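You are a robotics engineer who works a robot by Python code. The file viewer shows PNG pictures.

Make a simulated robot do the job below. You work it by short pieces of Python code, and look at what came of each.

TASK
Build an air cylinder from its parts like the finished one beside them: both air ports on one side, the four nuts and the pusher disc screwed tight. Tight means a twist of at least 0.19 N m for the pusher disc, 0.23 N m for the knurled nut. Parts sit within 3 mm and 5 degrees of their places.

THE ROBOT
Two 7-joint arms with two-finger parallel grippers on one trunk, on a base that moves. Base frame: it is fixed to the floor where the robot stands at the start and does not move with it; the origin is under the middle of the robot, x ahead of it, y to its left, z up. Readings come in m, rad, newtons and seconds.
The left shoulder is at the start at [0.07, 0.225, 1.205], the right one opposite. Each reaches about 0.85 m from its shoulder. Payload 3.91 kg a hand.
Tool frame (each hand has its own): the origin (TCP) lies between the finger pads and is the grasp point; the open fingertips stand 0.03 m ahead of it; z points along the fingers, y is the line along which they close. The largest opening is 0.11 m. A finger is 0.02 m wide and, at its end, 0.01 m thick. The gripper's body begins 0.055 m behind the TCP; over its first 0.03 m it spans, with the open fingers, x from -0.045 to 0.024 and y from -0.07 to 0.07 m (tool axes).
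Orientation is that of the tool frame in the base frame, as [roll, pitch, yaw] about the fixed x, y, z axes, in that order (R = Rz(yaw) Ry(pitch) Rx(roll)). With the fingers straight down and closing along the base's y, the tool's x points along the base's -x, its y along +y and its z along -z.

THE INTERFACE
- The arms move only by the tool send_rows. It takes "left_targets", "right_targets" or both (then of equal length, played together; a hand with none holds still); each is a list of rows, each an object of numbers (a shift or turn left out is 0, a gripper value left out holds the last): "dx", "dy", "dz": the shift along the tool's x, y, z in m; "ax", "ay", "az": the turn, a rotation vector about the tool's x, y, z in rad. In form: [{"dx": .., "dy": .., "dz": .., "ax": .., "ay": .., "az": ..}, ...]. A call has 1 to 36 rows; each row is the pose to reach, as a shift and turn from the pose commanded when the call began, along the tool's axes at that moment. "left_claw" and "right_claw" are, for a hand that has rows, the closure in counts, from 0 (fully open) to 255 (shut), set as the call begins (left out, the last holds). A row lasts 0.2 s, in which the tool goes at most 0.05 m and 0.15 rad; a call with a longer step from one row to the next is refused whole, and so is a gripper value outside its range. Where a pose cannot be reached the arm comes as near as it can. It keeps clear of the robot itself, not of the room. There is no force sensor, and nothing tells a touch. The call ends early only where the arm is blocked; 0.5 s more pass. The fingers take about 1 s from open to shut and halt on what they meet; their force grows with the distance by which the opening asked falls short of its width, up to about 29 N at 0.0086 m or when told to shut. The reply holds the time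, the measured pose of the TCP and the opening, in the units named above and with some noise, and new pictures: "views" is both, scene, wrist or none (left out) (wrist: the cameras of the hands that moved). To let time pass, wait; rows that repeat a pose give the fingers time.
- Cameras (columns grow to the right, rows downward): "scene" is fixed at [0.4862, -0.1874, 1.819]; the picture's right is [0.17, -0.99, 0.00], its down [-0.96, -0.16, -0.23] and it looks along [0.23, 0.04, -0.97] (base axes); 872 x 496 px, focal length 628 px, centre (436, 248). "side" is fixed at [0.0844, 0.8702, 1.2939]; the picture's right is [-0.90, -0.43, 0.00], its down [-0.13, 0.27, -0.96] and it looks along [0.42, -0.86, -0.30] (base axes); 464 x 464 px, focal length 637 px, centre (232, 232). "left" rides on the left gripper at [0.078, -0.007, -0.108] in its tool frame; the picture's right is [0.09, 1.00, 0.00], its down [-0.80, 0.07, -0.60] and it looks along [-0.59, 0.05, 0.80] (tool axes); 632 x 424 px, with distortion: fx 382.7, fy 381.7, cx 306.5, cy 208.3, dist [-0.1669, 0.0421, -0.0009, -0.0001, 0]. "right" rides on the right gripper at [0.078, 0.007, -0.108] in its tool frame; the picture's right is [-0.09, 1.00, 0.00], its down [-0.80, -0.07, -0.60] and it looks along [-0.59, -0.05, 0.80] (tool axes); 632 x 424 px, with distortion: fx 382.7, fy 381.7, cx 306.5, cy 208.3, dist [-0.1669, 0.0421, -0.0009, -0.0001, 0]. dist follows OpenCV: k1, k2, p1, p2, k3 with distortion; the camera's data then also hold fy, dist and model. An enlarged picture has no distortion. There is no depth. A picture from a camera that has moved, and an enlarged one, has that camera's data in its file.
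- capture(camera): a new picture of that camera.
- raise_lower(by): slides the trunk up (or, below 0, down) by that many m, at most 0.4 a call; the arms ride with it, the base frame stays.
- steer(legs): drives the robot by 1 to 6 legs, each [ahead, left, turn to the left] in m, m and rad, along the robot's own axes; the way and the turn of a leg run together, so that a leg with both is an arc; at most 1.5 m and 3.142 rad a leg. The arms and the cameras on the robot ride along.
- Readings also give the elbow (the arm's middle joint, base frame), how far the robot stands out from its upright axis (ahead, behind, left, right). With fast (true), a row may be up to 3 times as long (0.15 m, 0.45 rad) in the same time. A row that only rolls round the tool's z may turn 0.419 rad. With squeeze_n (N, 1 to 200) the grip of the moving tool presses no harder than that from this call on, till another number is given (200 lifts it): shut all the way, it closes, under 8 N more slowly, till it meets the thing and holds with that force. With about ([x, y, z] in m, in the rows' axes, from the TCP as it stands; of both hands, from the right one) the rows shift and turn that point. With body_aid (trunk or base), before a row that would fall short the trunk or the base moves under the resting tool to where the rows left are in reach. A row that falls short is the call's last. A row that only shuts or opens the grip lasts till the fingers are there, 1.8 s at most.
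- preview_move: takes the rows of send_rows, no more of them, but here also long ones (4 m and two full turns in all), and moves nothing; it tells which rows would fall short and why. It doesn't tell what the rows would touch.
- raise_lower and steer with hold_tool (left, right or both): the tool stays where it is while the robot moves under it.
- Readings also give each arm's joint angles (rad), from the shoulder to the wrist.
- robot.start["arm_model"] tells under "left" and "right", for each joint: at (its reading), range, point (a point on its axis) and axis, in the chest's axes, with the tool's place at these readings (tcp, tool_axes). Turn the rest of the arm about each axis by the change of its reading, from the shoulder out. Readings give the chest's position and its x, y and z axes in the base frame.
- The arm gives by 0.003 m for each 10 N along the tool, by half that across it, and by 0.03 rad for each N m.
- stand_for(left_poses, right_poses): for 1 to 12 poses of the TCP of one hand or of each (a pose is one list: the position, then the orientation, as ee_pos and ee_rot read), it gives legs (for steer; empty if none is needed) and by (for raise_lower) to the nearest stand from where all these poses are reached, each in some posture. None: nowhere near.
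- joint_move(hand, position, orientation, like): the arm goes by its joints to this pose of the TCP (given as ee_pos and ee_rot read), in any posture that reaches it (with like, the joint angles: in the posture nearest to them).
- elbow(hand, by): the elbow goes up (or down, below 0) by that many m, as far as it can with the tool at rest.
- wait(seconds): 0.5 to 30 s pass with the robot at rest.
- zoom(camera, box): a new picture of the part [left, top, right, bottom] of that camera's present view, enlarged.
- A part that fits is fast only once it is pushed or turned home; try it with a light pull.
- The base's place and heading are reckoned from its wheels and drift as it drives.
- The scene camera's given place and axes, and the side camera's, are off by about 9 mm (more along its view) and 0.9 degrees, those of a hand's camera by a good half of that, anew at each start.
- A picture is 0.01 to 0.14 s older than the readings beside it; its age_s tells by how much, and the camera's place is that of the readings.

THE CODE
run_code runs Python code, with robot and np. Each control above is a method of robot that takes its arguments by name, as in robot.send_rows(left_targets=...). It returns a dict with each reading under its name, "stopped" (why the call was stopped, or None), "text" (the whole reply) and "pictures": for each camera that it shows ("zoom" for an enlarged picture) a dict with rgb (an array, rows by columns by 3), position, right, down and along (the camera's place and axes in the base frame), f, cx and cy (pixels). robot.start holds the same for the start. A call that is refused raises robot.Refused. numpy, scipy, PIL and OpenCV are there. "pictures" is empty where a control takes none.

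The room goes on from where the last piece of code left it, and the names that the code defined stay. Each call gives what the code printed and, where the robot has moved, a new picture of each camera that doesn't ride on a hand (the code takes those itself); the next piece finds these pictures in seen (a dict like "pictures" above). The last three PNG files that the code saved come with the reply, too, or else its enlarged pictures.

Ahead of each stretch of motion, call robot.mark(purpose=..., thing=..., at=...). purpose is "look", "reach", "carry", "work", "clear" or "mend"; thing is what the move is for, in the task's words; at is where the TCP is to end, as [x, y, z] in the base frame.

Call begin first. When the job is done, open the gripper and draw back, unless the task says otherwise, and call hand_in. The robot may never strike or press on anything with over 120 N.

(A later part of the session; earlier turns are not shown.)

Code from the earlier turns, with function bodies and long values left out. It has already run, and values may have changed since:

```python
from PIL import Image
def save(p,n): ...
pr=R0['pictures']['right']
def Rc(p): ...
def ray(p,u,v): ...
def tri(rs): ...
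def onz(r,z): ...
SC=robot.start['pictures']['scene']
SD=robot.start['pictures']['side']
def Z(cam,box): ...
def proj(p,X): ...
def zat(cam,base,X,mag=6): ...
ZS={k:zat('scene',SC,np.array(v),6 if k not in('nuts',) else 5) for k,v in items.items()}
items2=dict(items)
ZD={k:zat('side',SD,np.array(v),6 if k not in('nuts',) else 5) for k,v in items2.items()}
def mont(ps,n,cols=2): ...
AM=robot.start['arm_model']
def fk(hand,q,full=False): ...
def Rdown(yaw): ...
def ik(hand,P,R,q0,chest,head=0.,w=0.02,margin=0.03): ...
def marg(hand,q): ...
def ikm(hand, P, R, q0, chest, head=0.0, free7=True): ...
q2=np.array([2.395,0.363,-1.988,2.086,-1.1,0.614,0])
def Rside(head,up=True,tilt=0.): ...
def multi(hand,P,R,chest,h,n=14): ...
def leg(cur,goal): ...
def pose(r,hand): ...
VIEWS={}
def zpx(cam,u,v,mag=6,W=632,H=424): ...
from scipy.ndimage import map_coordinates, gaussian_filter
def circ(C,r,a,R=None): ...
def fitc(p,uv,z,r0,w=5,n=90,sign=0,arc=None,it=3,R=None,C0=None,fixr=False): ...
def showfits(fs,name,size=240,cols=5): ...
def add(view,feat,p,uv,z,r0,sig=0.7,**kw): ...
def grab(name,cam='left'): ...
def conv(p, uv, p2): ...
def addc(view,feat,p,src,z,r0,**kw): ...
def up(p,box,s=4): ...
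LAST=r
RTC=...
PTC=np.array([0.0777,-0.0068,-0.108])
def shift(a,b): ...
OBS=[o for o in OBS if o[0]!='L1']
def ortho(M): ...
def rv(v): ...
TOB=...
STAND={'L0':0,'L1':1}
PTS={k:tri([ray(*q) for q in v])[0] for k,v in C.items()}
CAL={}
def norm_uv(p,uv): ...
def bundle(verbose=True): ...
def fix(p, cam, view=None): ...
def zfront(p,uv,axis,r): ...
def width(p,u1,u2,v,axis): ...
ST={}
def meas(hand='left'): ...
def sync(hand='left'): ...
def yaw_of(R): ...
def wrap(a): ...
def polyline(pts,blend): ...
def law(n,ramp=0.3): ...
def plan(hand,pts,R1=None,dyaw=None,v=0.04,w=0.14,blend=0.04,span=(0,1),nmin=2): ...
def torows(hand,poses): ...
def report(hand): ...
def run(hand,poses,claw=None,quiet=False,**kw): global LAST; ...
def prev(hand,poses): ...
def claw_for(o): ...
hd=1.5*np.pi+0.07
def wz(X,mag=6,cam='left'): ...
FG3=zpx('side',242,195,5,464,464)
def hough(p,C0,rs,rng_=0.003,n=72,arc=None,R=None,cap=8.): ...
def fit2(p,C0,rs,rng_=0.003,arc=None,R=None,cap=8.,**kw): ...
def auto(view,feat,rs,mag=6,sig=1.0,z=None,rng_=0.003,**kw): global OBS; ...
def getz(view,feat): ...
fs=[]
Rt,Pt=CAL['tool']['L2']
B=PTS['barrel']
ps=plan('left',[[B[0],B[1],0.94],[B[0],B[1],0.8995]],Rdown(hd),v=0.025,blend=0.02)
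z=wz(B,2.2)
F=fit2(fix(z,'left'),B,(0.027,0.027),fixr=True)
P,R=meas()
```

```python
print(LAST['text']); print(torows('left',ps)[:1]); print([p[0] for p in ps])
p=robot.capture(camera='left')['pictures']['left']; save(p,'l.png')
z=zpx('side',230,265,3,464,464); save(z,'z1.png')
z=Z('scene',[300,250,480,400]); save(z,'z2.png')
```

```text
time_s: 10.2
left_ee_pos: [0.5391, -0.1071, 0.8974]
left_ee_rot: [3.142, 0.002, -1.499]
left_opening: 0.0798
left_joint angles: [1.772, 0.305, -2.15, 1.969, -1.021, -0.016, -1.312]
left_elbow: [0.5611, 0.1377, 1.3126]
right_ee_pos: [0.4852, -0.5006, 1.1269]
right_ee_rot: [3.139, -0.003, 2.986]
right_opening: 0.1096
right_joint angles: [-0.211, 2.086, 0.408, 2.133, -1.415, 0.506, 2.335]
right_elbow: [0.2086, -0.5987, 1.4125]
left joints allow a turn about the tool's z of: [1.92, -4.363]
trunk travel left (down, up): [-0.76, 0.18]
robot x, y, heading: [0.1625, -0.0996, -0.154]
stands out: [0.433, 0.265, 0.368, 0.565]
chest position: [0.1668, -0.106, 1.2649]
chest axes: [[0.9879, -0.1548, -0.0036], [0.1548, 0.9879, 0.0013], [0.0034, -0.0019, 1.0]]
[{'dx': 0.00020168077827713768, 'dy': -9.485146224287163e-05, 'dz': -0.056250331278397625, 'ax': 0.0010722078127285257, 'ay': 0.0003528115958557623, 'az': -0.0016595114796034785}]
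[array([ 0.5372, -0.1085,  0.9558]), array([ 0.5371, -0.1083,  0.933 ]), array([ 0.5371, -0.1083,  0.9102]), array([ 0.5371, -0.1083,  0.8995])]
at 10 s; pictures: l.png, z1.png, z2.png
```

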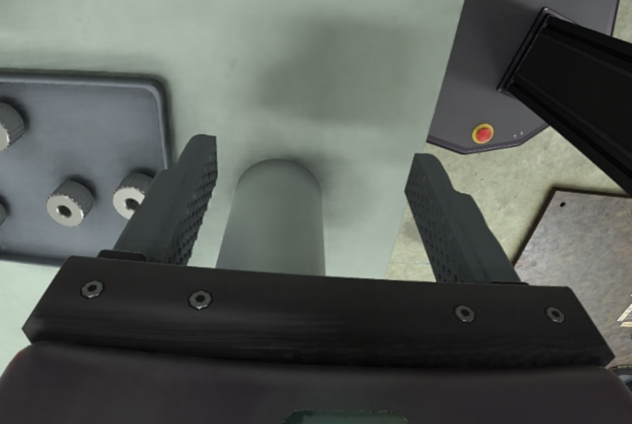

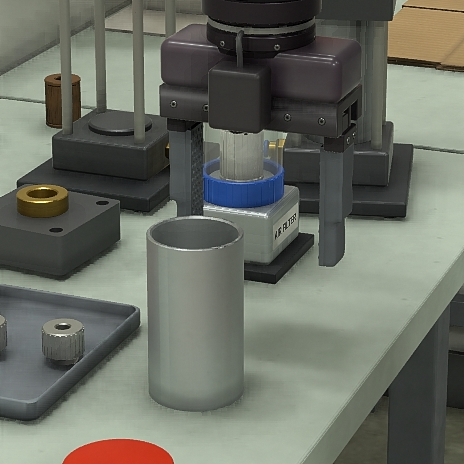

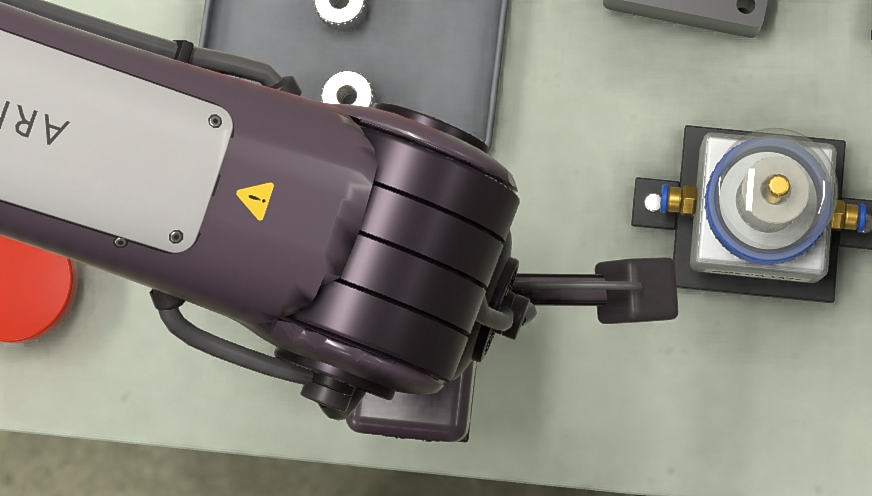

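```python
zs=fix(zpx('side',218,290,6,464,464),'side')
C0=onz(ray(fix(SD,'side'),218,264.5),0.900); print(C0)
F1=fit2(zs,C0,(0.027,0.027),rng_=0.012,fixr=True); print(F1['C'],F1['score'])
zw=fix(zpx('left',280,190,4),'left'); C1=np.r_[F1['C'][:2],0.802]
F2=fit2(zw,C1,(0.0275,0.0275),rng_=0.006,arc=(-160,-20),fixr=True); print(F2['C'],F2['score'])
showfits([('s',F1),('w',F2)],'z1.png',size=450,cols=2)
# have other parts moved?
for k in('nuts','cap','disc'):
    z=zat('side',SD,np.array(items2[k]),6 if k!='nuts' else 5); print(k,shift(ZD[k]['rgb'],z['rgb']))
```

```text
[ 0.5484 -0.0446  0.9   ]
[ 0.5486 -0.0412  0.9   ] 0.8601710871465339
[ 0.5487 -0.0424  0.802 ] 0.7179769059932579
nuts ((0.00171631730947297, -0.00600577490203591), 0.9631046002440983)
cap ((-0.020498105668508515, -0.006430666518497219), 0.93648658129904)
disc ((-0.019117194960415418, 0.023236937683918768), 0.9329173709286583)
at 10 s; pictures: z1.png
```

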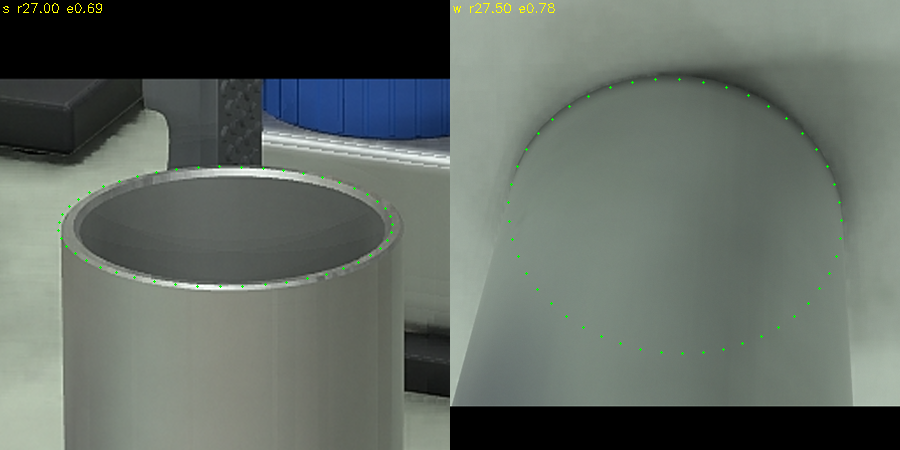

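```python
B=np.array([0.5483,-0.0428,0.900])
robot.mark(purpose='mend',thing='barrel',at=[0.5483,-0.0428,0.8995])
sync('left')
ps=plan('left',[[0.5515,-0.090,0.8995],[B[0],B[1],0.8995]],Rdown(hd),v=0.016,blend=0.015)
run('left',ps,claw=claw_for(0.09))
z=wz(B,2.2); F=fit2(fix(z,'left'),B,(0.027,0.027),fixr=True); P,R=meas(); print('barrel in tool',R.T@(F['C']-P),F['score'])
showfits([('b',F)],'z1.png',size=500,cols=1)
```

```text
t=11.8 stop=None P=[ 0.5462 -0.0441  0.9005] dP(mm)=[-2.1 -1.3  1. ] dR(mrad)=[ 1.4 -0.5  1.3] yaw=-1.500 open=0.0902 q=[1.813, 0.522, -2.197, 2.072, -1.031, -0.047, -1.447] chestz=1.2614
barrel in tool [-0.0014 -0.0012  0.0005] 0.8406908772767117
at 12 s; pictures: scene, side, z1.png
```

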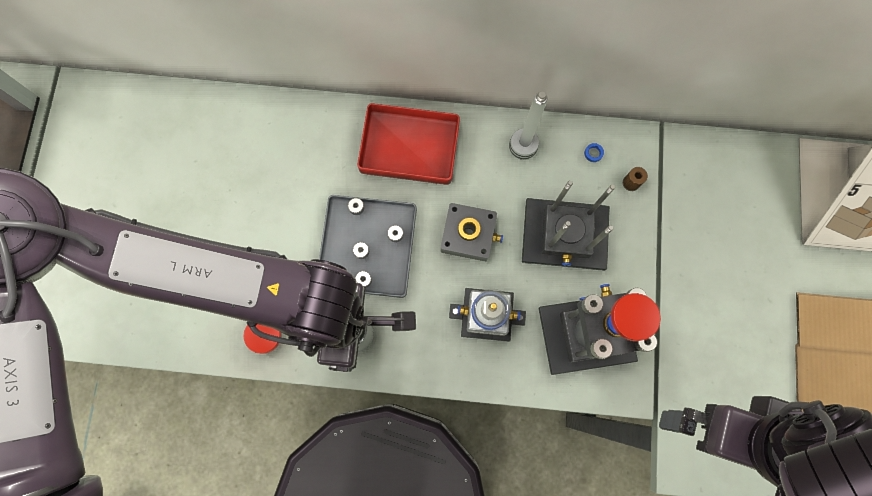

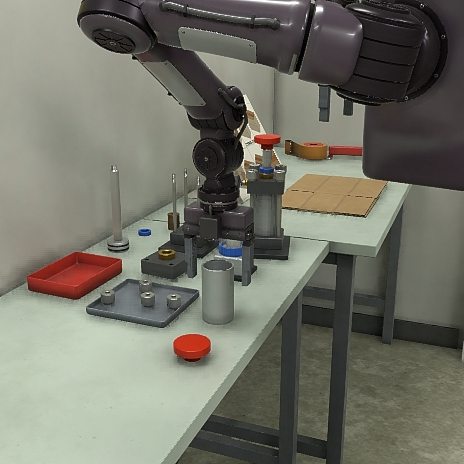

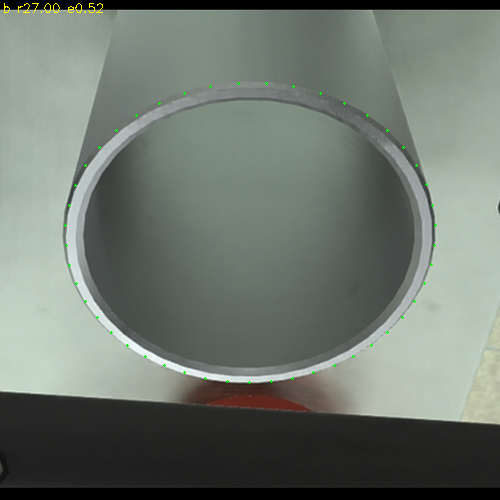

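```python
P0,R0=ST['left']; Pn=P0+R0@np.array([-0.0012,-0.001,0])
run('left',[(Pn,R0)]*5,claw=255)
z=wz(B,2.2); F=fit2(fix(z,'left'),B,(0.027,0.027),fixr=True); P,R=meas(); print('barrel in tool',R.T@(F['C']-P),F['score'])
if LAST['left_opening']>0.045:
    robot.mark(purpose='carry',thing='barrel',at=[0.768,-0.352,0.941])
    ps=plan('left',[Pn+[0,0,0.06],[0.56,-0.06,1.12]],Rdown(hd+0.9),dyaw=0.9,v=0.04,span=(0.1,1)); prev('left',ps)
    run('left',ps)
p=grab('L3'); STAND['L3']=1; save(p,'l.png')
```

```text
t=13.1 stop=None P=[ 0.5483 -0.0417  0.902 ] dP(mm)=[-0.9 -0.1  2.5] dR(mrad)=[-2.8  0.9 -0.8] yaw=-1.502 open=0.0558 q=[1.815, 0.534, -2.199, 2.075, -1.028, -0.047, -1.457] chestz=1.2614
barrel in tool [-0.0004 -0.0002  0.002 ] 0.9013990826746832
10 rows: every row is in reach
t=15.6 stop=None P=[ 0.5564 -0.0618  1.1235] dP(mm)=[-3.6 -1.8  3.5] dR(mrad)=[-0.3 -1.1 -1. ] yaw=-0.602 open=0.0558 q=[2.358, 0.555, -1.995, 2.135, -1.234, 0.562, -0.485] chestz=1.2642
at 16 s; pictures: scene, side, l.png
```

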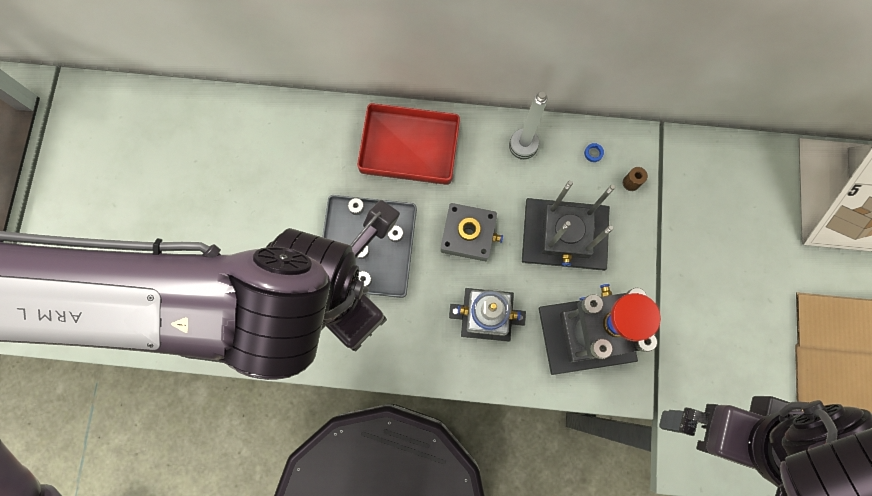

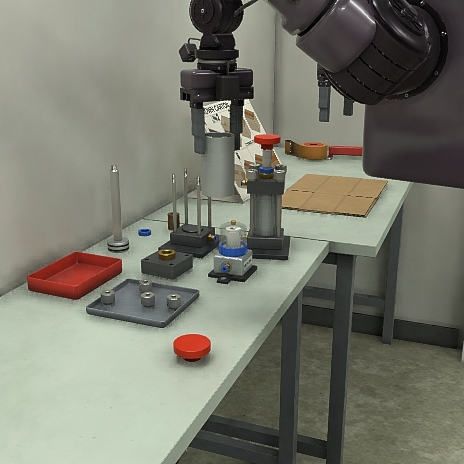

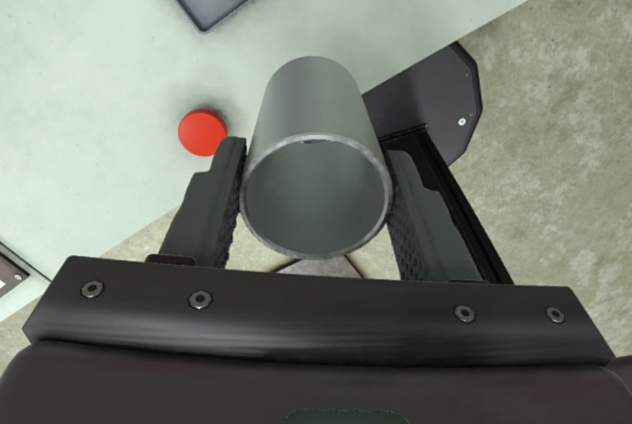

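```python
T2={'pist':[0.912,-0.262,0.97],'pist_hi':[0.768,-0.352,1.16],'ring':[0.9185,-0.382,0.833],'disc':[0.521,0.101,0.845],'disc_hi':[0.55,0.05,1.0],'nutD':[0.635,-0.038,0.84],'nutD_hi':[0.66,-0.1,1.05],'nutA':[0.753,-0.002,0.84],'cap':[0.741,-0.192,0.853],'rodFR':[0.80,-0.38,1.0]}
import copy
rg0=copy.deepcopy(AM['left']['range'])
AM['left']['range'][1][1]=1.5
for x,y,h,z in [(0.27,-0.24,-0.55,1.265),(0.28,-0.24,-0.4,1.265),(0.29,-0.24,-0.3,1.265),(0.30,-0.25,-0.25,1.265),(0.27,-0.24,-0.4,1.22)]:
    out=[]
    for k in T2:
        q,ep,er=ikm('left',T2[k],Rdown(np.pi),q2,[x,y,z],h)
        out.append(f"{k}:{marg('left',q):.2f}/{q[1]:.1f}" + ('' if ep<0.001 else f'(!{ep:.3f})'))
    print((x,y,h,z),' '.join(out))
AM['left']['range']=rg0
print(robot.capture(camera='left')['pictures']['left']['position'],VIEWS['L3']['p']['position'])
sd=fix(SD,'side'); print('chest corner',onz(ray(sd,363,172),1.05),onz(ray(sd,363,172),1.08),onz(ray(sd,363,172),1.1))
sc=fix(SC,'scene'); print('edge',onz(ray(sc,400,391),0.802),onz(ray(sc,652,418),0.802),'wall',onz(ray(sc,530,110),0.802),onz(ray(sc,660,122),0.802))
print('leg2',onz(ray(sc,567,423),0.),'t2',onz(ray(sc,652,490),0.81))
print('leg1',[onz(ray(sd,260+132*234/464-15,380),zz) for zz in(0.45,0.5,0.55)])
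```

```text
(0.27, -0.24, -0.55, 1.265) pist:0.29/0.7 pist_hi:0.27/0.5 ring:0.39/0.2 disc:0.00/1.5(!0.056) disc_hi:0.00/1.5(!0.127) nutD:0.00/1.5(!0.019) nutD_hi:0.00/1.2(!0.035) nutA:0.00/1.5(!0.015) cap:0.40/1.1 rodFR:0.34/0.4
(0.28, -0.24, -0.4, 1.265) pist:0.32/0.4 pist_hi:0.32/0.3 ring:0.04/-0.2(!0.002) disc:0.00/1.5(!0.049) disc_hi:0.00/1.4(!0.102) nutD:0.00/1.5 nutD_hi:0.01/1.3 nutA:0.10/1.4 cap:0.40/0.8 rodFR:0.38/0.2
(0.29, -0.24, -0.3, 1.265) pist:0.33/0.3 pist_hi:0.36/0.1 ring:0.00/-0.3(!0.007) disc:0.00/1.5(!0.042) disc_hi:0.00/1.4(!0.081) nutD:0.16/1.3 nutD_hi:0.05/1.1 nutA:0.25/1.3 cap:0.41/0.7 rodFR:0.39/0.1
(0.3, -0.25, -0.25, 1.265) pist:0.33/0.2 pist_hi:0.38/0.1 ring:0.00/-0.3(!0.007) disc:0.00/1.5(!0.041) disc_hi:0.00/1.4(!0.078) nutD:0.19/1.3 nutD_hi:0.04/1.1 nutA:0.28/1.2 cap:0.41/0.6 rodFR:0.39/0.0
(0.27, -0.24, -0.4, 1.22) pist:0.28/0.4 pist_hi:0.28/0.2 ring:0.08/-0.1(!0.001) disc:0.00/1.5(!0.053) disc_hi:0.00/1.1(!0.112) nutD:0.00/1.5(!0.005) nutD_hi:0.00/1.2(!0.001) nutA:0.05/1.4 cap:0.36/0.8 rodFR:0.35/0.2
[ 0.6242 -0.1001  1.2316] [ 0.6242 -0.1001  1.2316]
chest corner [ 0.3469 -0.2005  1.05  ] [ 0.315  -0.0682  1.08  ] [0.2937 0.0199 1.1   ]
edge [ 0.4722 -0.1268  0.802 ] [ 0.498  -0.5229  0.802 ] wall [ 0.9804 -0.264   0.802 ] [ 0.9962 -0.4896  0.802 ]
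leg2 [ 0.4535 -0.5599  0.    ] t2 [ 0.3927 -0.5302  0.81  ]
leg1 [array([ 0.507 , -0.4768,  0.45  ]), array([ 0.4823, -0.397 ,  0.5   ]), array([ 0.4575, -0.3172,  0.55  ])]
at 16 s; pictures: none, as the robot has not moved
```

```python
Image.fromarray(up(pr,(150,0,330,170),5)).save('z1.png')
for uv in [(254,42),(271,42),(222,10),(232,10)]: print(uv,onz(ray(pr,*uv),0.0))
AM['left']['range']=copy.deepcopy(rg0); AM['left']['range'][1][1]=1.55
T2['nutD_hi']=[0.68,-0.13,1.0]
for x,y,h,z in [(0.30,-0.20,-0.3,1.265),(0.32,-0.19,-0.3,1.265),(0.32,-0.19,-0.35,1.22),(0.30,-0.20,-0.4,1.22),(0.33,-0.17,-0.35,1.22)]:
    out=[]
    for k in T2:
        if 'disc' in k: continue
        q,ep,er=ikm('left',T2[k],Rdown(np.pi),q2,[x,y,z],h)
        out.append(f"{k}:{marg('left',q):.2f}/{q[1]:.1f}" + ('' if ep<0.001 else f'(!{ep:.3f})'))
    print((x,y,h,z),' '.join(out))
AM['left']['range']=copy.deepcopy(rg0)
# column's front, from the hand camera
pc=fix(VIEWS['L2']['p'],'left')
for uv in [(487,82),(528,5),(500,135),(402,122)]: print(uv,onz(ray(pc,*uv),0.25),onz(ray(pc,*uv),0.2))
```

```text
(254, 42) [ 0.5407 -0.5126  0.    ]
(271, 42) [ 0.5459 -0.4624  0.    ]
(222, 10) [ 0.4391 -0.5907  0.    ]
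(232, 10) [ 0.4427 -0.5619  0.    ]
(0.3, -0.2, -0.3, 1.265) pist:0.33/0.2 pist_hi:0.38/0.0 ring:0.00/-0.3(!0.014) nutD:0.27/1.2 nutD_hi:0.19/0.8 nutA:0.38/1.2 cap:0.42/0.5 rodFR:0.34/-0.1
(0.32, -0.19, -0.3, 1.265) pist:0.35/0.2 pist_hi:0.40/-0.0 ring:0.00/-0.4(!0.010) nutD:0.23/1.2 nutD_hi:0.14/0.8 nutA:0.38/1.2 cap:0.42/0.5 rodFR:0.32/-0.1
(0.32, -0.19, -0.35, 1.22) pist:0.32/0.3 pist_hi:0.37/0.0 ring:0.05/-0.3(!0.002) nutD:0.08/1.3 nutD_hi:0.07/0.8 nutA:0.25/1.3 cap:0.39/0.6 rodFR:0.39/-0.0
(0.3, -0.2, -0.4, 1.22) pist:0.30/0.3 pist_hi:0.33/0.1 ring:0.09/-0.2(!0.001) nutD:0.10/1.4 nutD_hi:0.08/1.0 nutA:0.16/1.4 cap:0.38/0.7 rodFR:0.37/0.1
(0.33, -0.17, -0.35, 1.22) pist:0.33/0.2 pist_hi:0.38/-0.0 ring:0.00/-0.3(!0.003) nutD:0.07/1.2 nutD_hi:0.08/0.8 nutA:0.30/1.2 cap:0.40/0.5 rodFR:0.33/-0.1
(487, 82) [ 0.1115 -0.004   0.25  ] [0.0847 0.007  0.2   ]
(528, 5) [ 0.0876 -0.1809  0.25  ] [ 0.0593 -0.1806  0.2   ]
(500, 135) [0.0234 0.1134 0.25  ] [-0.0087  0.1315  0.2   ]
(402, 122) [0.2756 0.1285 0.25  ] [0.2587 0.1475 0.2   ]
at 16 s; pictures: z1.png
```

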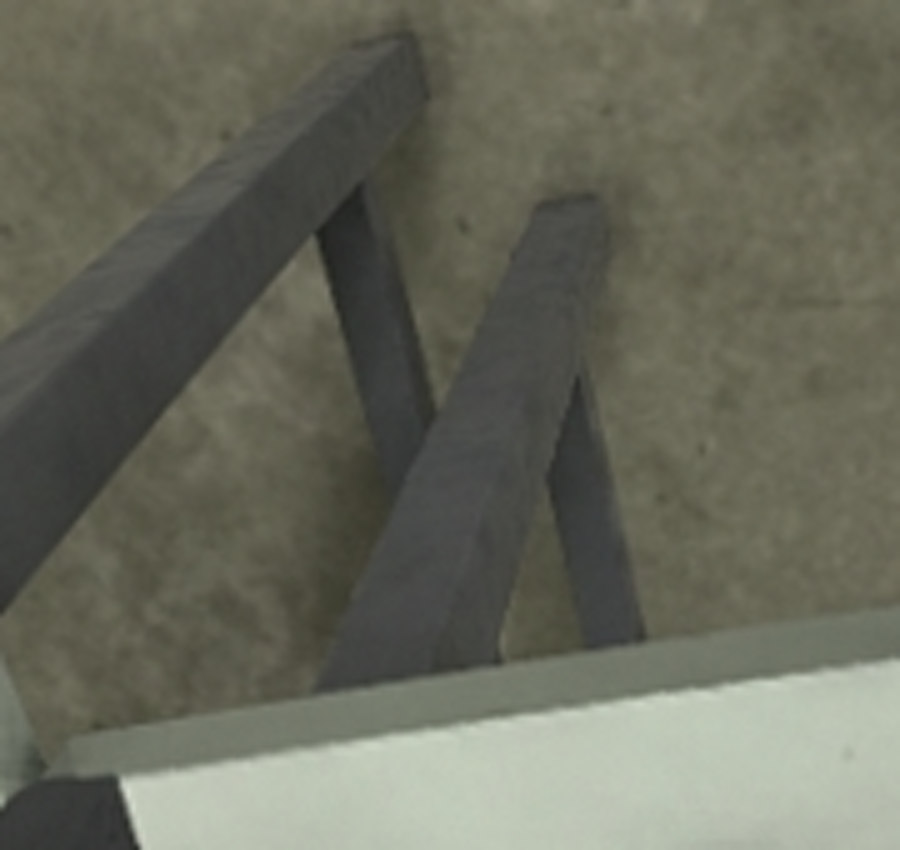

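```python
fs=[]; auto('L3','disc',(0.0270,0.0280),rng_=0.005,sig=2)
LAST=robot.steer(legs=[leg(LAST['robot x, y, heading'],[0.32,-0.215,-0.33])]); print(LAST['text'])
showfits(fs,'z1.png',size=400,cols=1)
p=robot.capture(camera='left')['pictures']['left']; save(p,'l.png')
```

```text
L3 disc moved mm [-1.64  1.48  0.  ] r 28.02 score 0.82
time_s: 17.9
left_ee_pos: [0.7175, -0.2533, 1.1231]
left_ee_rot: [3.141, 0.003, -0.787]
left_opening: 0.0558
left_joint angles: [2.358, 0.557, -1.993, 2.136, -1.234, 0.562, -0.485]
left_elbow: [0.6908, 0.0363, 1.4465]
right_ee_pos: [0.5655, -0.6715, 1.1271]
right_ee_rot: [3.14, -0.002, 2.801]
right_opening: 0.1096
right_joint angles: [-0.209, 2.086, 0.408, 2.131, -1.417, 0.508, 2.334]
right_elbow: [0.2752, -0.7153, 1.4128]
trunk travel left (down, up): [-0.759, 0.181]
robot x, y, heading: [0.3171, -0.2229, -0.337]
stands out: [0.484, 0.265, 0.439, 0.565]
chest position: [0.3247, -0.2228, 1.2636]
chest axes: [[0.9431, -0.3326, -0.0039], [0.3326, 0.9431, 0.0013], [0.0032, -0.0025, 1.0]]
at 18 s; pictures: scene, side, z1.png, l.png
```

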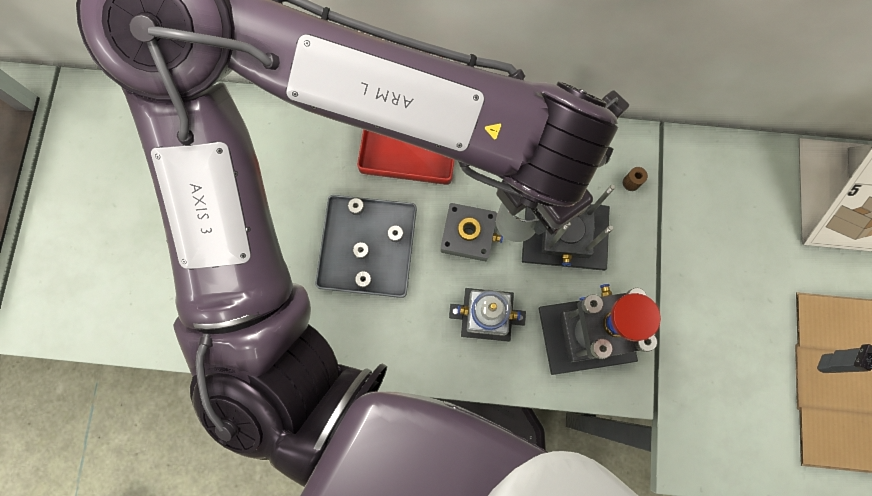

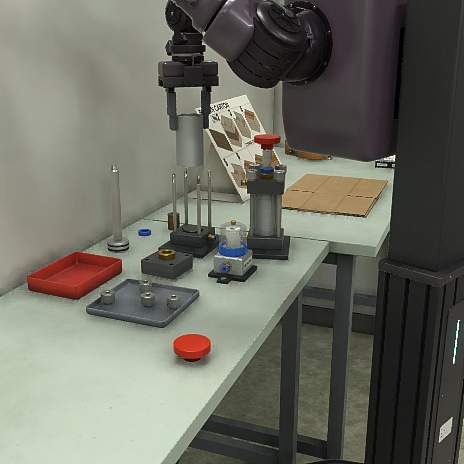

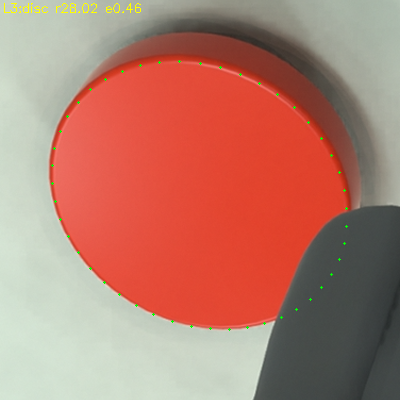

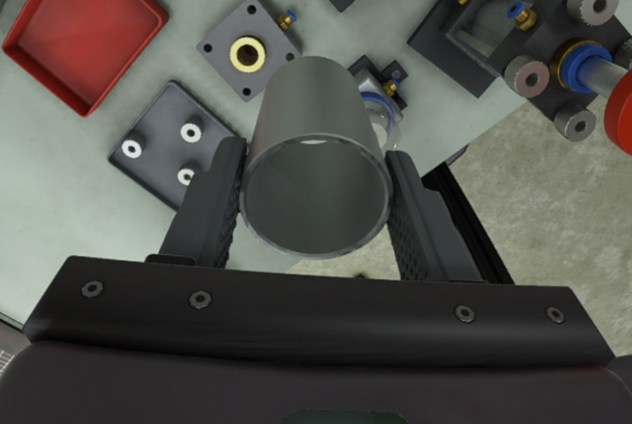

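```python
grab('L4'); STAND['L4']=2; fs=[]
for k in('holeFL','holeFR','holeNL'): auto('L4',k,(0.0044,0.0045),rng_=0.008)
auto('L4','bush',(0.0168,0.0172),rng_=0.008,sig=1.5)
for k in('nutA','nutB'): auto('L4',k,(0.0051,0.0051),rng_=0.008,fixr=True,cap=4)
auto('L4','fin_nutFL',(0.0051,0.0051),rng_=0.008,fixr=True,cap=4,sig=2)
showfits(fs,'z1.png',size=280,cols=4)
REF=2; bundle()
```

```text
L4 holeFL moved mm [ 0.64 -2.08  0.  ] r 4.59 score 1.0
L4 holeFR moved mm [ 0.51 -2.1   0.  ] r 4.59 score 1.0
L4 holeNL moved mm [ 0.58 -1.89  0.  ] r 4.59 score 1.0
L4 bush moved mm [ 0.39 -1.83  0.  ] r 17.29 score 1.0
L4 nutA moved mm [ 1.15 -2.12  0.  ] r 5.1 score 1.0
L4 nutB moved mm [ 0.96 -1.94  0.  ] r 5.1 score 1.0
L4 fin_nutFL moved mm [-0.2 -1.7  0. ] r 5.1 score 0.97
scene [-0.0172  0.0013 -0.0006 -0.0049 -0.0014  0.0001] sd [1.6 1.9 2.3 2.  1.8 2.1]
side [-0.0156  0.0073 -0.0007 -0.0037 -0.0006  0.0053] sd [1.7 2.4 1.5 3.2 1.8 4.3]
left [ 0.0037  0.0062 -0.0066 -0.0043 -0.0008  0.0001] sd [1.3 1.7 1.9 0.3 0.3 0.4]
('s', 0) [ 0.0001  0.0001 -0.0059  0.0026 -0.0016 -0.0002] sd [0.7 0.6 2.3 1.5 1.7 0.4]
('s', 1) [-0.0002 -0.0003 -0.0023  0.0005 -0.0011  0.0001] sd [0.7 0.6 1.4 1.  1.1 0.4]
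('p', 'barrel') [ 0.5372 -0.11    0.9001] sd [0.9 0.8 0.9]
('p', 'bush') [ 0.7417 -0.1946  0.8435] sd [0.6 0.6 1.2]
('p', 'disc') [0.5209 0.0997 0.8273] sd [1.2 1.2 1.1]
('p', 'fin_nutFL') [ 0.6291 -0.3712  0.9916] sd [0.8 0.7 0.8]
('p', 'holeFL') [ 0.7725 -0.1659  0.8321] sd [0.6 0.7 1.2]
('p', 'holeFR') [ 0.7704 -0.2255  0.8321] sd [0.6 0.6 1.2]
('p', 'holeNL') [ 0.7129 -0.1639  0.8322] sd [0.6 0.7 1.2]
('p', 'holeNR') [ 0.7108 -0.2234  0.8321] sd [0.6 0.6 1.2]
('p', 'nutA') [ 0.7535 -0.0042  0.8261] sd [0.8 1.  1.1]
('p', 'nutB') [ 0.7188 -0.0769  0.8262] sd [0.7 0.8 1.1]
('p', 'nutC') [ 0.6817 -0.0268  0.8262] sd [0.8 0.9 1.1]
('p', 'nutD') [ 0.6353 -0.0398  0.8262] sd [0.8 0.9 1.1]
('p', 'piston_top') [ 0.9129 -0.2642  0.9959] sd [0.9 0.8 1.1]
('p', 'ring') [ 0.9196 -0.3849  0.8091] sd [1.1 1.  1.7]
('p', 'rodFL') [ 0.7961 -0.3227  0.9774] sd [0.7 0.7 1. ]
('p', 'rodFR') [ 0.8001 -0.382   0.9775] sd [0.8 0.8 1. ]
('p', 'rodNL') [ 0.7366 -0.3268  0.9775] sd [0.7 0.7 0.9]
('p', 'rodNR') [ 0.7407 -0.3861  0.9775] sd [0.8 0.7 1. ]
rms 0.43041620699349614 []
at 18 s; pictures: z1.png
```

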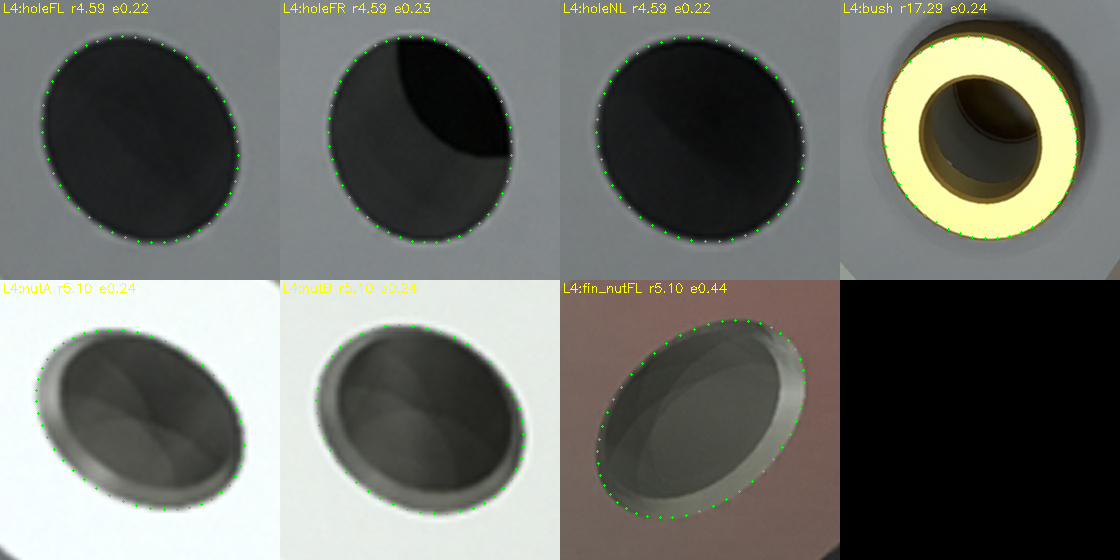

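```python
def intool(p):
    q=dict(p); d=CAL['left']; R=RTC@rv(d[:3]); q['position']=PTC+RTC@d[3:]; q['right'],q['down'],q['along']=R.T; return q
def tz(X,mag=6):
    p=intool(VIEWS['L0']['p']); u,v=proj(p,X)[0]; return intool(zpx('left',u,v,mag))
zt=tz([0,0,0.002],2.4); Ft=fit2(zt,[0,0,0.002],(0.0266,0.0273)); print('top',Ft['C'],Ft['r'],Ft['score'])
zb=tz([0,0,0.1],4); Fb=fit2(zb,[0,0,0.100],(0.0275,0.0275),arc=(-75,75),fixr=True); print('bottom',Fb['C'],Fb['r'],Fb['score'])
showfits([('t',Ft),('b',Fb)],'z1.png',size=450,cols=2)
def centre(): return np.mean([PTS[k] for k in('rodFL','rodFR','rodNL','rodNR')],0)
def headb():
    a=PTS['rodFL']-PTS['rodNL']+PTS['rodFR']-PTS['rodNR']; b=PTS['rodFL']-PTS['rodFR']+PTS['rodNL']-PTS['rodNR']; return np.arctan2(a[1]-b[0],a[0]+b[1])
BC=centre(); HB=headb(); print(BC,HB)
sync('left')
ps=plan('left',[[BC[0],BC[1],1.115],[BC[0],BC[1],1.092]],Rdown(HB),dyaw=wrap(HB-yaw_of(ST['left'][1])),v=0.03,blend=0.03); prev('left',ps)
run('left',ps)
p=grab('L5'); STAND['L5']=2; save(p,'l.png')
```

```text
top [-0.0004 -0.0002  0.002 ] 0.026994908207698606 0.8871061320443707
bottom [-0.0007 -0.0002  0.1   ] 0.0275 0.8371359184175686
[ 0.7684 -0.3544  0.9775] 0.06803102977319539
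9 rows: every row is in reach
t=20.2 stop=None P=[ 0.7693 -0.3533  1.0914] dP(mm)=[ 0.9  1.1 -0.6] dR(mrad)=[ 3.1 -1.2  1. ] yaw=0.069 open=0.0558 q=[2.162, 0.227, -2.005, 1.688, -1.218, 0.536, 0.264] chestz=1.2641
at 20 s; pictures: scene, side, z1.png, l.png
```

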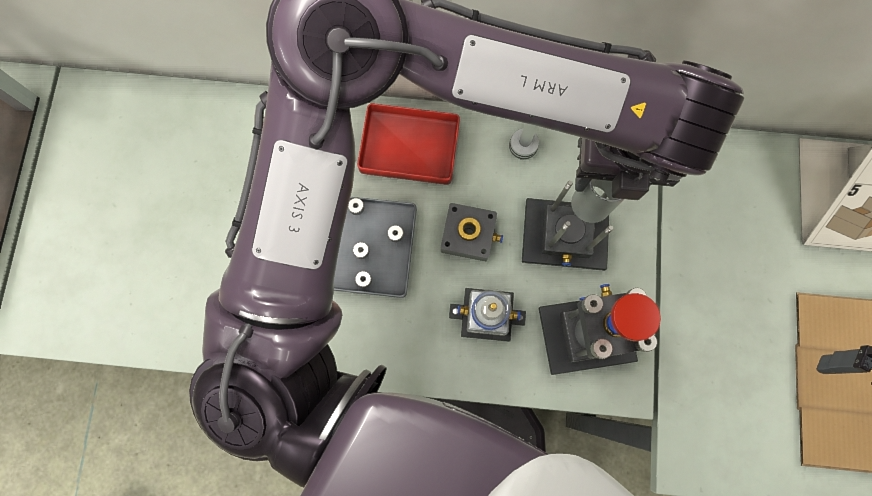

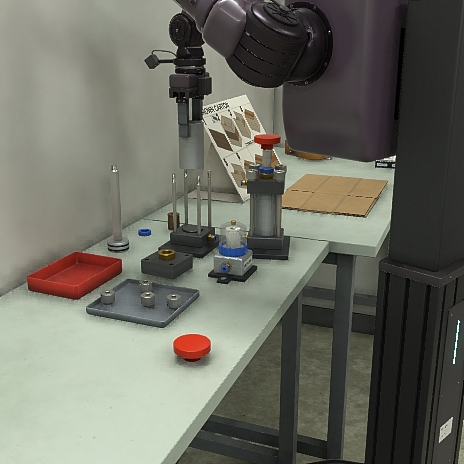

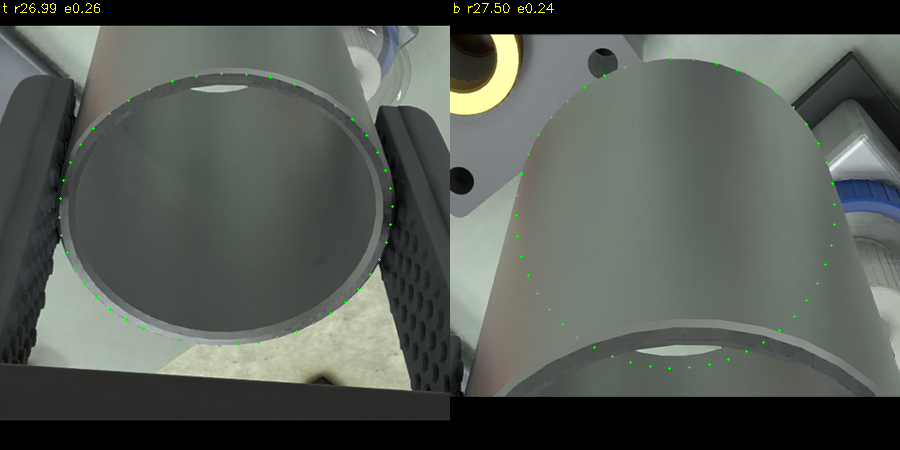

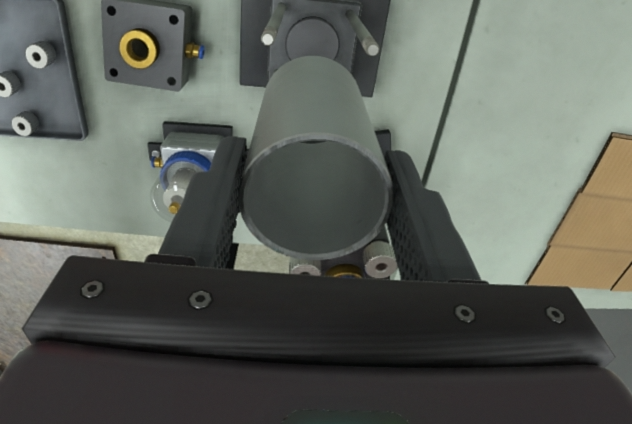

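```python
fs=[]
PTS['spigot']=np.r_[BC[:2],0.8455]
for k in('rodFL','rodFR'): auto('L5',k,(0.0027,0.003),rng_=0.003)
for k in('holeFR','holeNL','holeNR'): auto('L5',k,(0.0045,0.0046),rng_=0.004)
auto('L5','nutB',(0.0051,0.0051),rng_=0.004,fixr=True,cap=4)
auto('L5','fin_nutFL',(0.0051,0.0051),rng_=0.003,fixr=True,cap=4,sig=2)
auto('L5','spigot',(0.023,0.0246),rng_=0.003,arc=(-120,120),sig=1.5)
auto('scene','spigot',(0.023,0.0246),z=ZS['base'],rng_=0.002,sig=1)
auto('side','spigot',(0.023,0.0246),z=ZD['base'],rng_=0.002,sig=1.5)
showfits(fs,'z1.png',size=300,cols=4)
zs=zat('side',fix(SD,'side'),np.r_[BC[:2],1.0]); zc=zat('scene',fix(SC,'scene'),np.r_[BC[:2],0.97])
mont([zs,zc],'z2.png')
```

```text
L5 rodFL moved mm [ 1.38 -0.21  0.  ] r 2.95 score 1.0
L5 rodFR moved mm [ 1.56 -0.23  0.  ] r 2.94 score 1.0
L5 holeFR moved mm [ 1.55 -0.23  0.  ] r 4.59 score 1.0
L5 holeNL moved mm [ 1.59 -0.26  0.  ] r 4.59 score 1.0
L5 holeNR moved mm [ 1.67 -0.27  0.  ] r 4.6 score 1.0
L5 nutB moved mm [ 1.54 -0.27  0.  ] r 5.1 score 1.0
L5 fin_nutFL moved mm [ 2.07 -0.24  0.  ] r 5.1 score 0.48
L5 spigot moved mm [ 0.9  -0.18  0.  ] r 23.08 score 0.91
scene spigot moved mm [ 0.12 -0.19  0.  ] r 22.93 score 0.92
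side spigot moved mm [ 0.38 -1.36  0.  ] r 25.16 score 0.58
at 20 s; pictures: z1.png, z2.png
```

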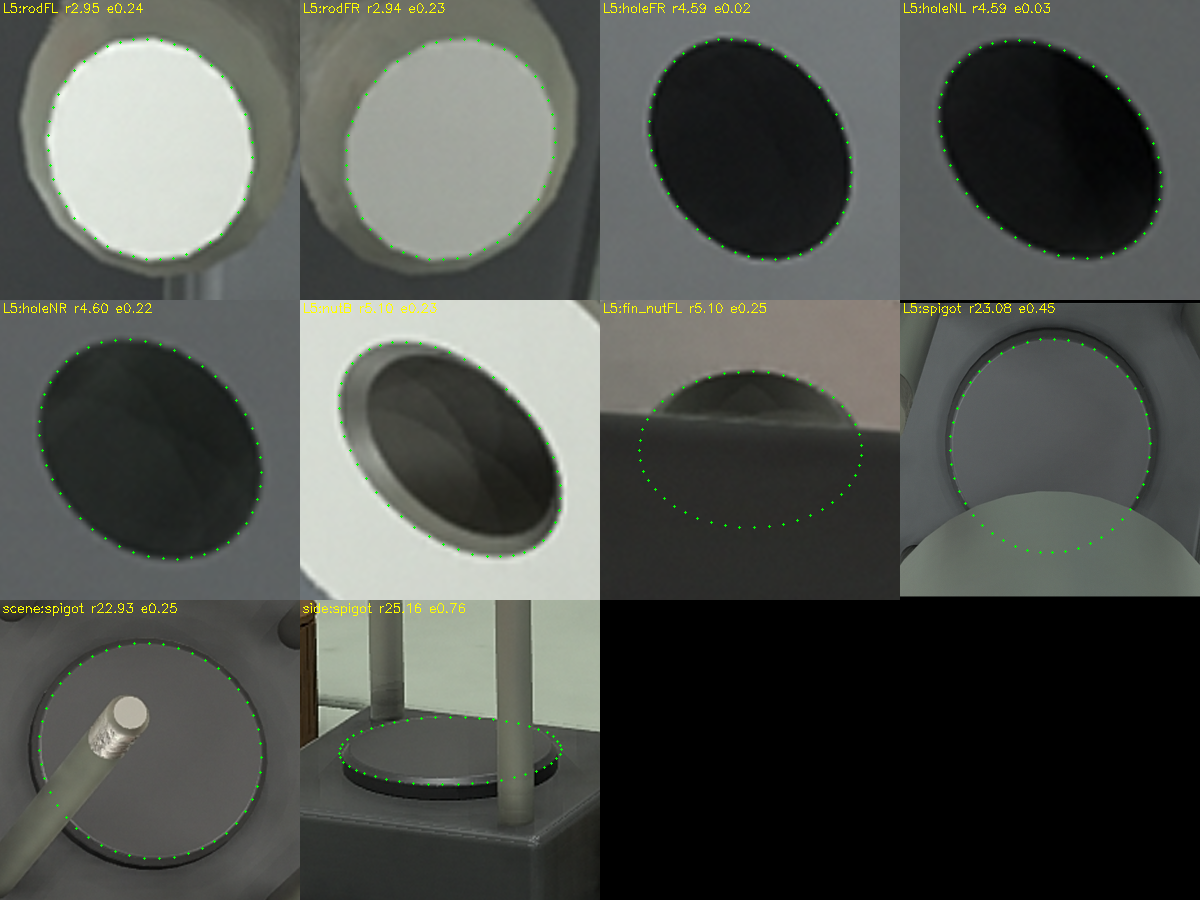

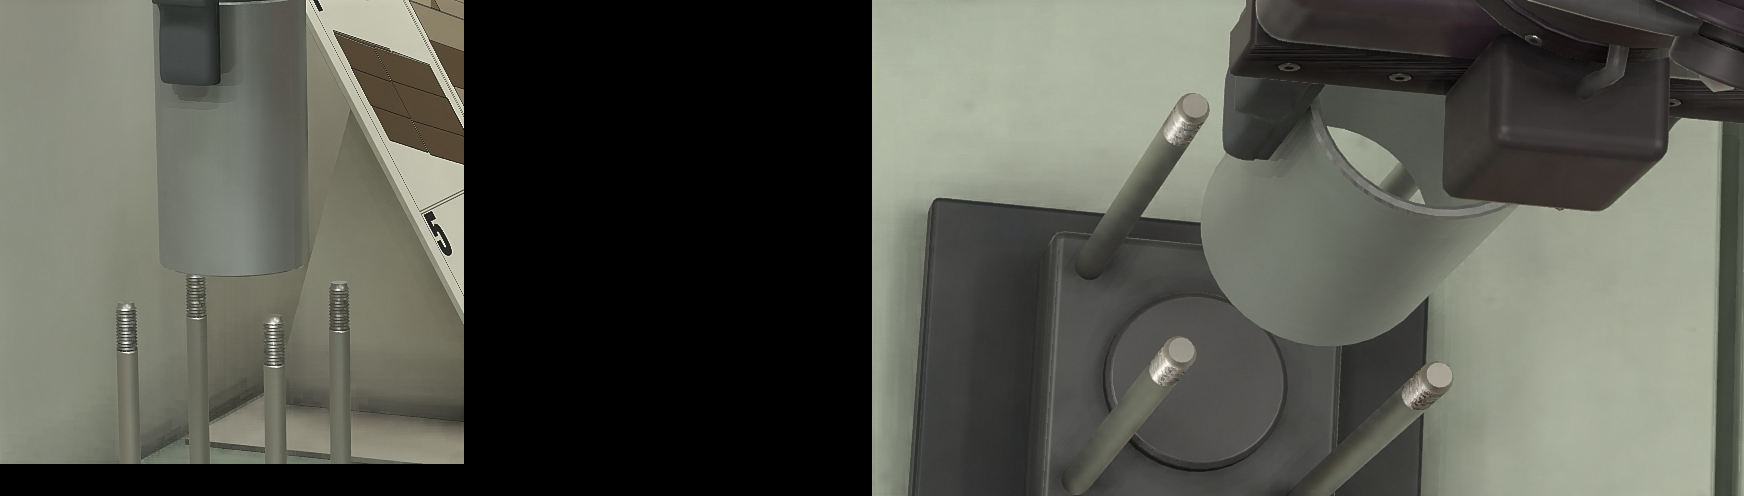

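```python
OBS=[o for o in OBS if o[:2] not in(('side','spigot'),('L5','fin_nutFL'))]
import inspect
bundle.__code__=bundle.__code__.replace(co_consts=tuple(0.0008 if c==0.0005 else c for c in bundle.__code__.co_consts))
bundle(False)
Rt,Pt=CAL['tool']['L5']; bb=np.array([-0.0006,-0.0002,0.100]); X=Pt+Rt@bb; print(X)
F1=fit2(fix(zc,'scene'),X,(0.0275,0.0275),arc=(70,220),fixr=True); F2=fit2(fix(zs,'side'),X,(0.0275,0.0275),arc=(25,205),fixr=True,rng_=0.005)
print(F1['C']-X,F2['C']-X,F1['score'],F2['score']); showfits([('sc',F1),('sd',F2)],'z1.png',size=450,cols=2)
print(tri([ray(F1['p'],*F1['uv']),ray(F2['p'],*F2['uv'])]))
TOB+=[('scene','L5',zc,F1['uv'],bb,1.2),('side','L5',zs,F2['uv'],bb,1.2)]
bundle(); print(centre(),headb())
```

```text
[ 0.768  -0.3527  0.9915]
[-0.0015  0.0003  0.    ] [-0.0043  0.0065  0.    ] 0.9254664259503963 0.6422092394409593
(array([ 0.7671, -0.3527,  0.9899]), [np.float64(0.0001239216906017105), np.float64(0.00012392169060192535)])
scene [-0.0174  0.001  -0.0014 -0.0041 -0.0026  0.0015] sd [1.4 1.6 2.2 1.7 1.5 2.1]
side [-0.0137  0.0066 -0.0006 -0.0038  0.0007  0.0095] sd [1.2 2.3 1.2 3.2 1.6 4. ]
left [ 0.0034  0.0058 -0.007  -0.0042 -0.0008 -0.0002] sd [1.1 1.6 1.8 0.3 0.3 0.4]
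('s', 0) [ 0.     -0.     -0.0054  0.004  -0.0025 -0.0001] sd [0.7 0.6 2.3 1.6 1.9 0.5]
('s', 1) [-0.0001 -0.0002 -0.0015  0.0017 -0.0019  0.0001] sd [0.7 0.6 1.4 1.  1.2 0.4]
('p', 'barrel') [ 0.5385 -0.1106  0.901 ] sd [0.9 0.9 0.8]
('p', 'bush') [ 0.7425 -0.1949  0.8449] sd [0.7 0.7 0.9]
('p', 'disc') [0.5221 0.0986 0.8282] sd [1.2 1.3 1. ]
('p', 'fin_nutFL') [ 0.6304 -0.3711  0.9926] sd [0.8 0.7 0.6]
('p', 'holeFL') [ 0.7732 -0.1663  0.8335] sd [0.7 0.7 0.9]
('p', 'holeFR') [ 0.7711 -0.2257  0.8336] sd [0.7 0.7 0.9]
('p', 'holeNL') [ 0.7138 -0.1643  0.8335] sd [0.7 0.7 0.9]
('p', 'holeNR') [ 0.7118 -0.2237  0.8336] sd [0.7 0.7 0.9]
('p', 'nutA') [ 0.7542 -0.0049  0.8274] sd [0.9 1.  0.9]
('p', 'nutB') [ 0.7196 -0.0775  0.8274] sd [0.8 0.8 0.9]
('p', 'nutC') [ 0.6825 -0.0276  0.8274] sd [0.9 0.9 0.9]
('p', 'nutD') [ 0.6362 -0.0405  0.8275] sd [0.9 0.9 0.9]
('p', 'piston_top') [ 0.9132 -0.2641  0.9971] sd [0.9 0.8 0.8]
('p', 'ring') [ 0.9198 -0.3844  0.8111] sd [1.  0.9 1.2]
('p', 'rodFL') [ 0.7968 -0.3226  0.9787] sd [0.7 0.6 0.6]
('p', 'rodFR') [ 0.8008 -0.3817  0.9787] sd [0.8 0.7 0.6]
('p', 'rodNL') [ 0.7375 -0.3267  0.9787] sd [0.7 0.6 0.6]
('p', 'rodNR') [ 0.7416 -0.3859  0.9788] sd [0.8 0.7 0.6]
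('p', 'spigot') [ 0.7688 -0.354   0.8487] sd [0.8 0.7 1.1]
rms 0.42750454689675926 []
[ 0.7692 -0.3542  0.9787] 0.06937004065372965
at 20 s; pictures: z1.png
```

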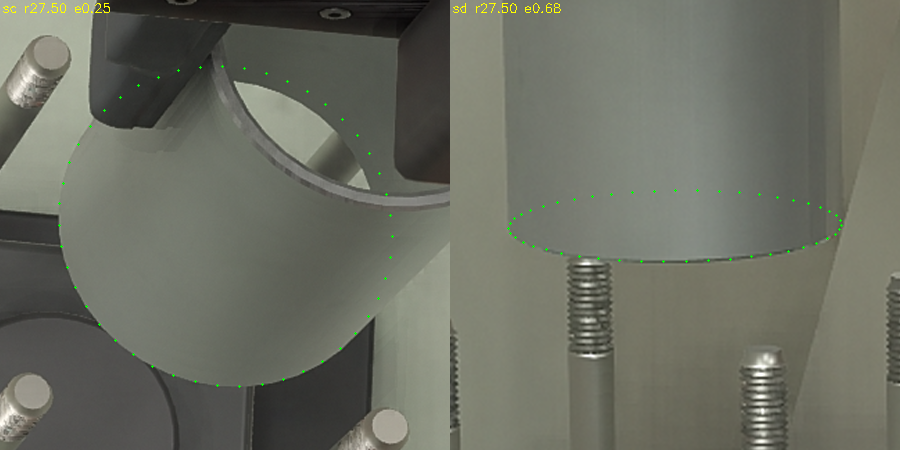

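```python
BC=centre(); HB=headb(); SP=PTS['spigot']
Rt,Pt=CAL['tool']['L5']; ST['left']=(Pt,Rt); print(Pt)
R1=Rdown(HB); tgt=np.r_[SP[:2]+[0.0002,-0.0001],0.856]-R1@bb
ps=plan('left',[np.r_[tgt[:2],1.06],tgt],R1,v=0.025,blend=0.03)
run('left',ps)
def fixed_pos(X,r,arc_sc,arc_sd,rng_=0.003,show=True,**kw):
    zc=fix(zat('scene',fix(SC,'scene'),X),'scene'); zs=fix(zat('side',fix(SD,'side'),X),'side')
    F1=fit2(zc,X,(r,r),arc=arc_sc,fixr=True,rng_=rng_,**kw); F2=fit2(zs,X,(r,r),arc=arc_sd,fixr=True,rng_=rng_+0.002,**kw)
    fs.extend([('scene',F1),('side',F2)]); return tri([ray(zc,*F1['uv']),ray(zs,*F2['uv'])])
fs=[]
print('barrel bottom',fixed_pos(np.r_[SP[:2],0.856],0.0275,(70,220),(25,205)),SP)
p=grab('L6'); STAND['L6']=2; save(p,'l.png')
for k in('rodFL','rodFR'): auto('L6',k,(0.0028,0.003),rng_=0.003,sig=2)
showfits(fs,'z1.png',size=450,cols=2)
```

```text
[ 0.7682 -0.353   1.0912]
t=22.1 stop=None P=[ 0.7708 -0.3572  0.9559] dP(mm)=[ 1.2 -2.9 -0.1] dR(mrad)=[-3.6 -2.  -3.9] yaw=0.066 open=0.0558 q=[1.897, 0.178, -2.133, 1.644, -1.042, 0.279, 0.286] chestz=1.2644
barrel bottom (array([ 0.7695, -0.3544,  0.8562]), [np.float64(8.203704904355352e-05), np.float64(8.203704904350378e-05)]) [ 0.7688 -0.354   0.8487]
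L6 rodFL moved mm [ 2.6  -2.97  0.  ] r 3.05 score 0.35
L6 rodFR moved mm [ 1.24 -2.46  0.  ] r 2.88 score 0.86
at 22 s; pictures: scene, side, l.png, z1.png
```

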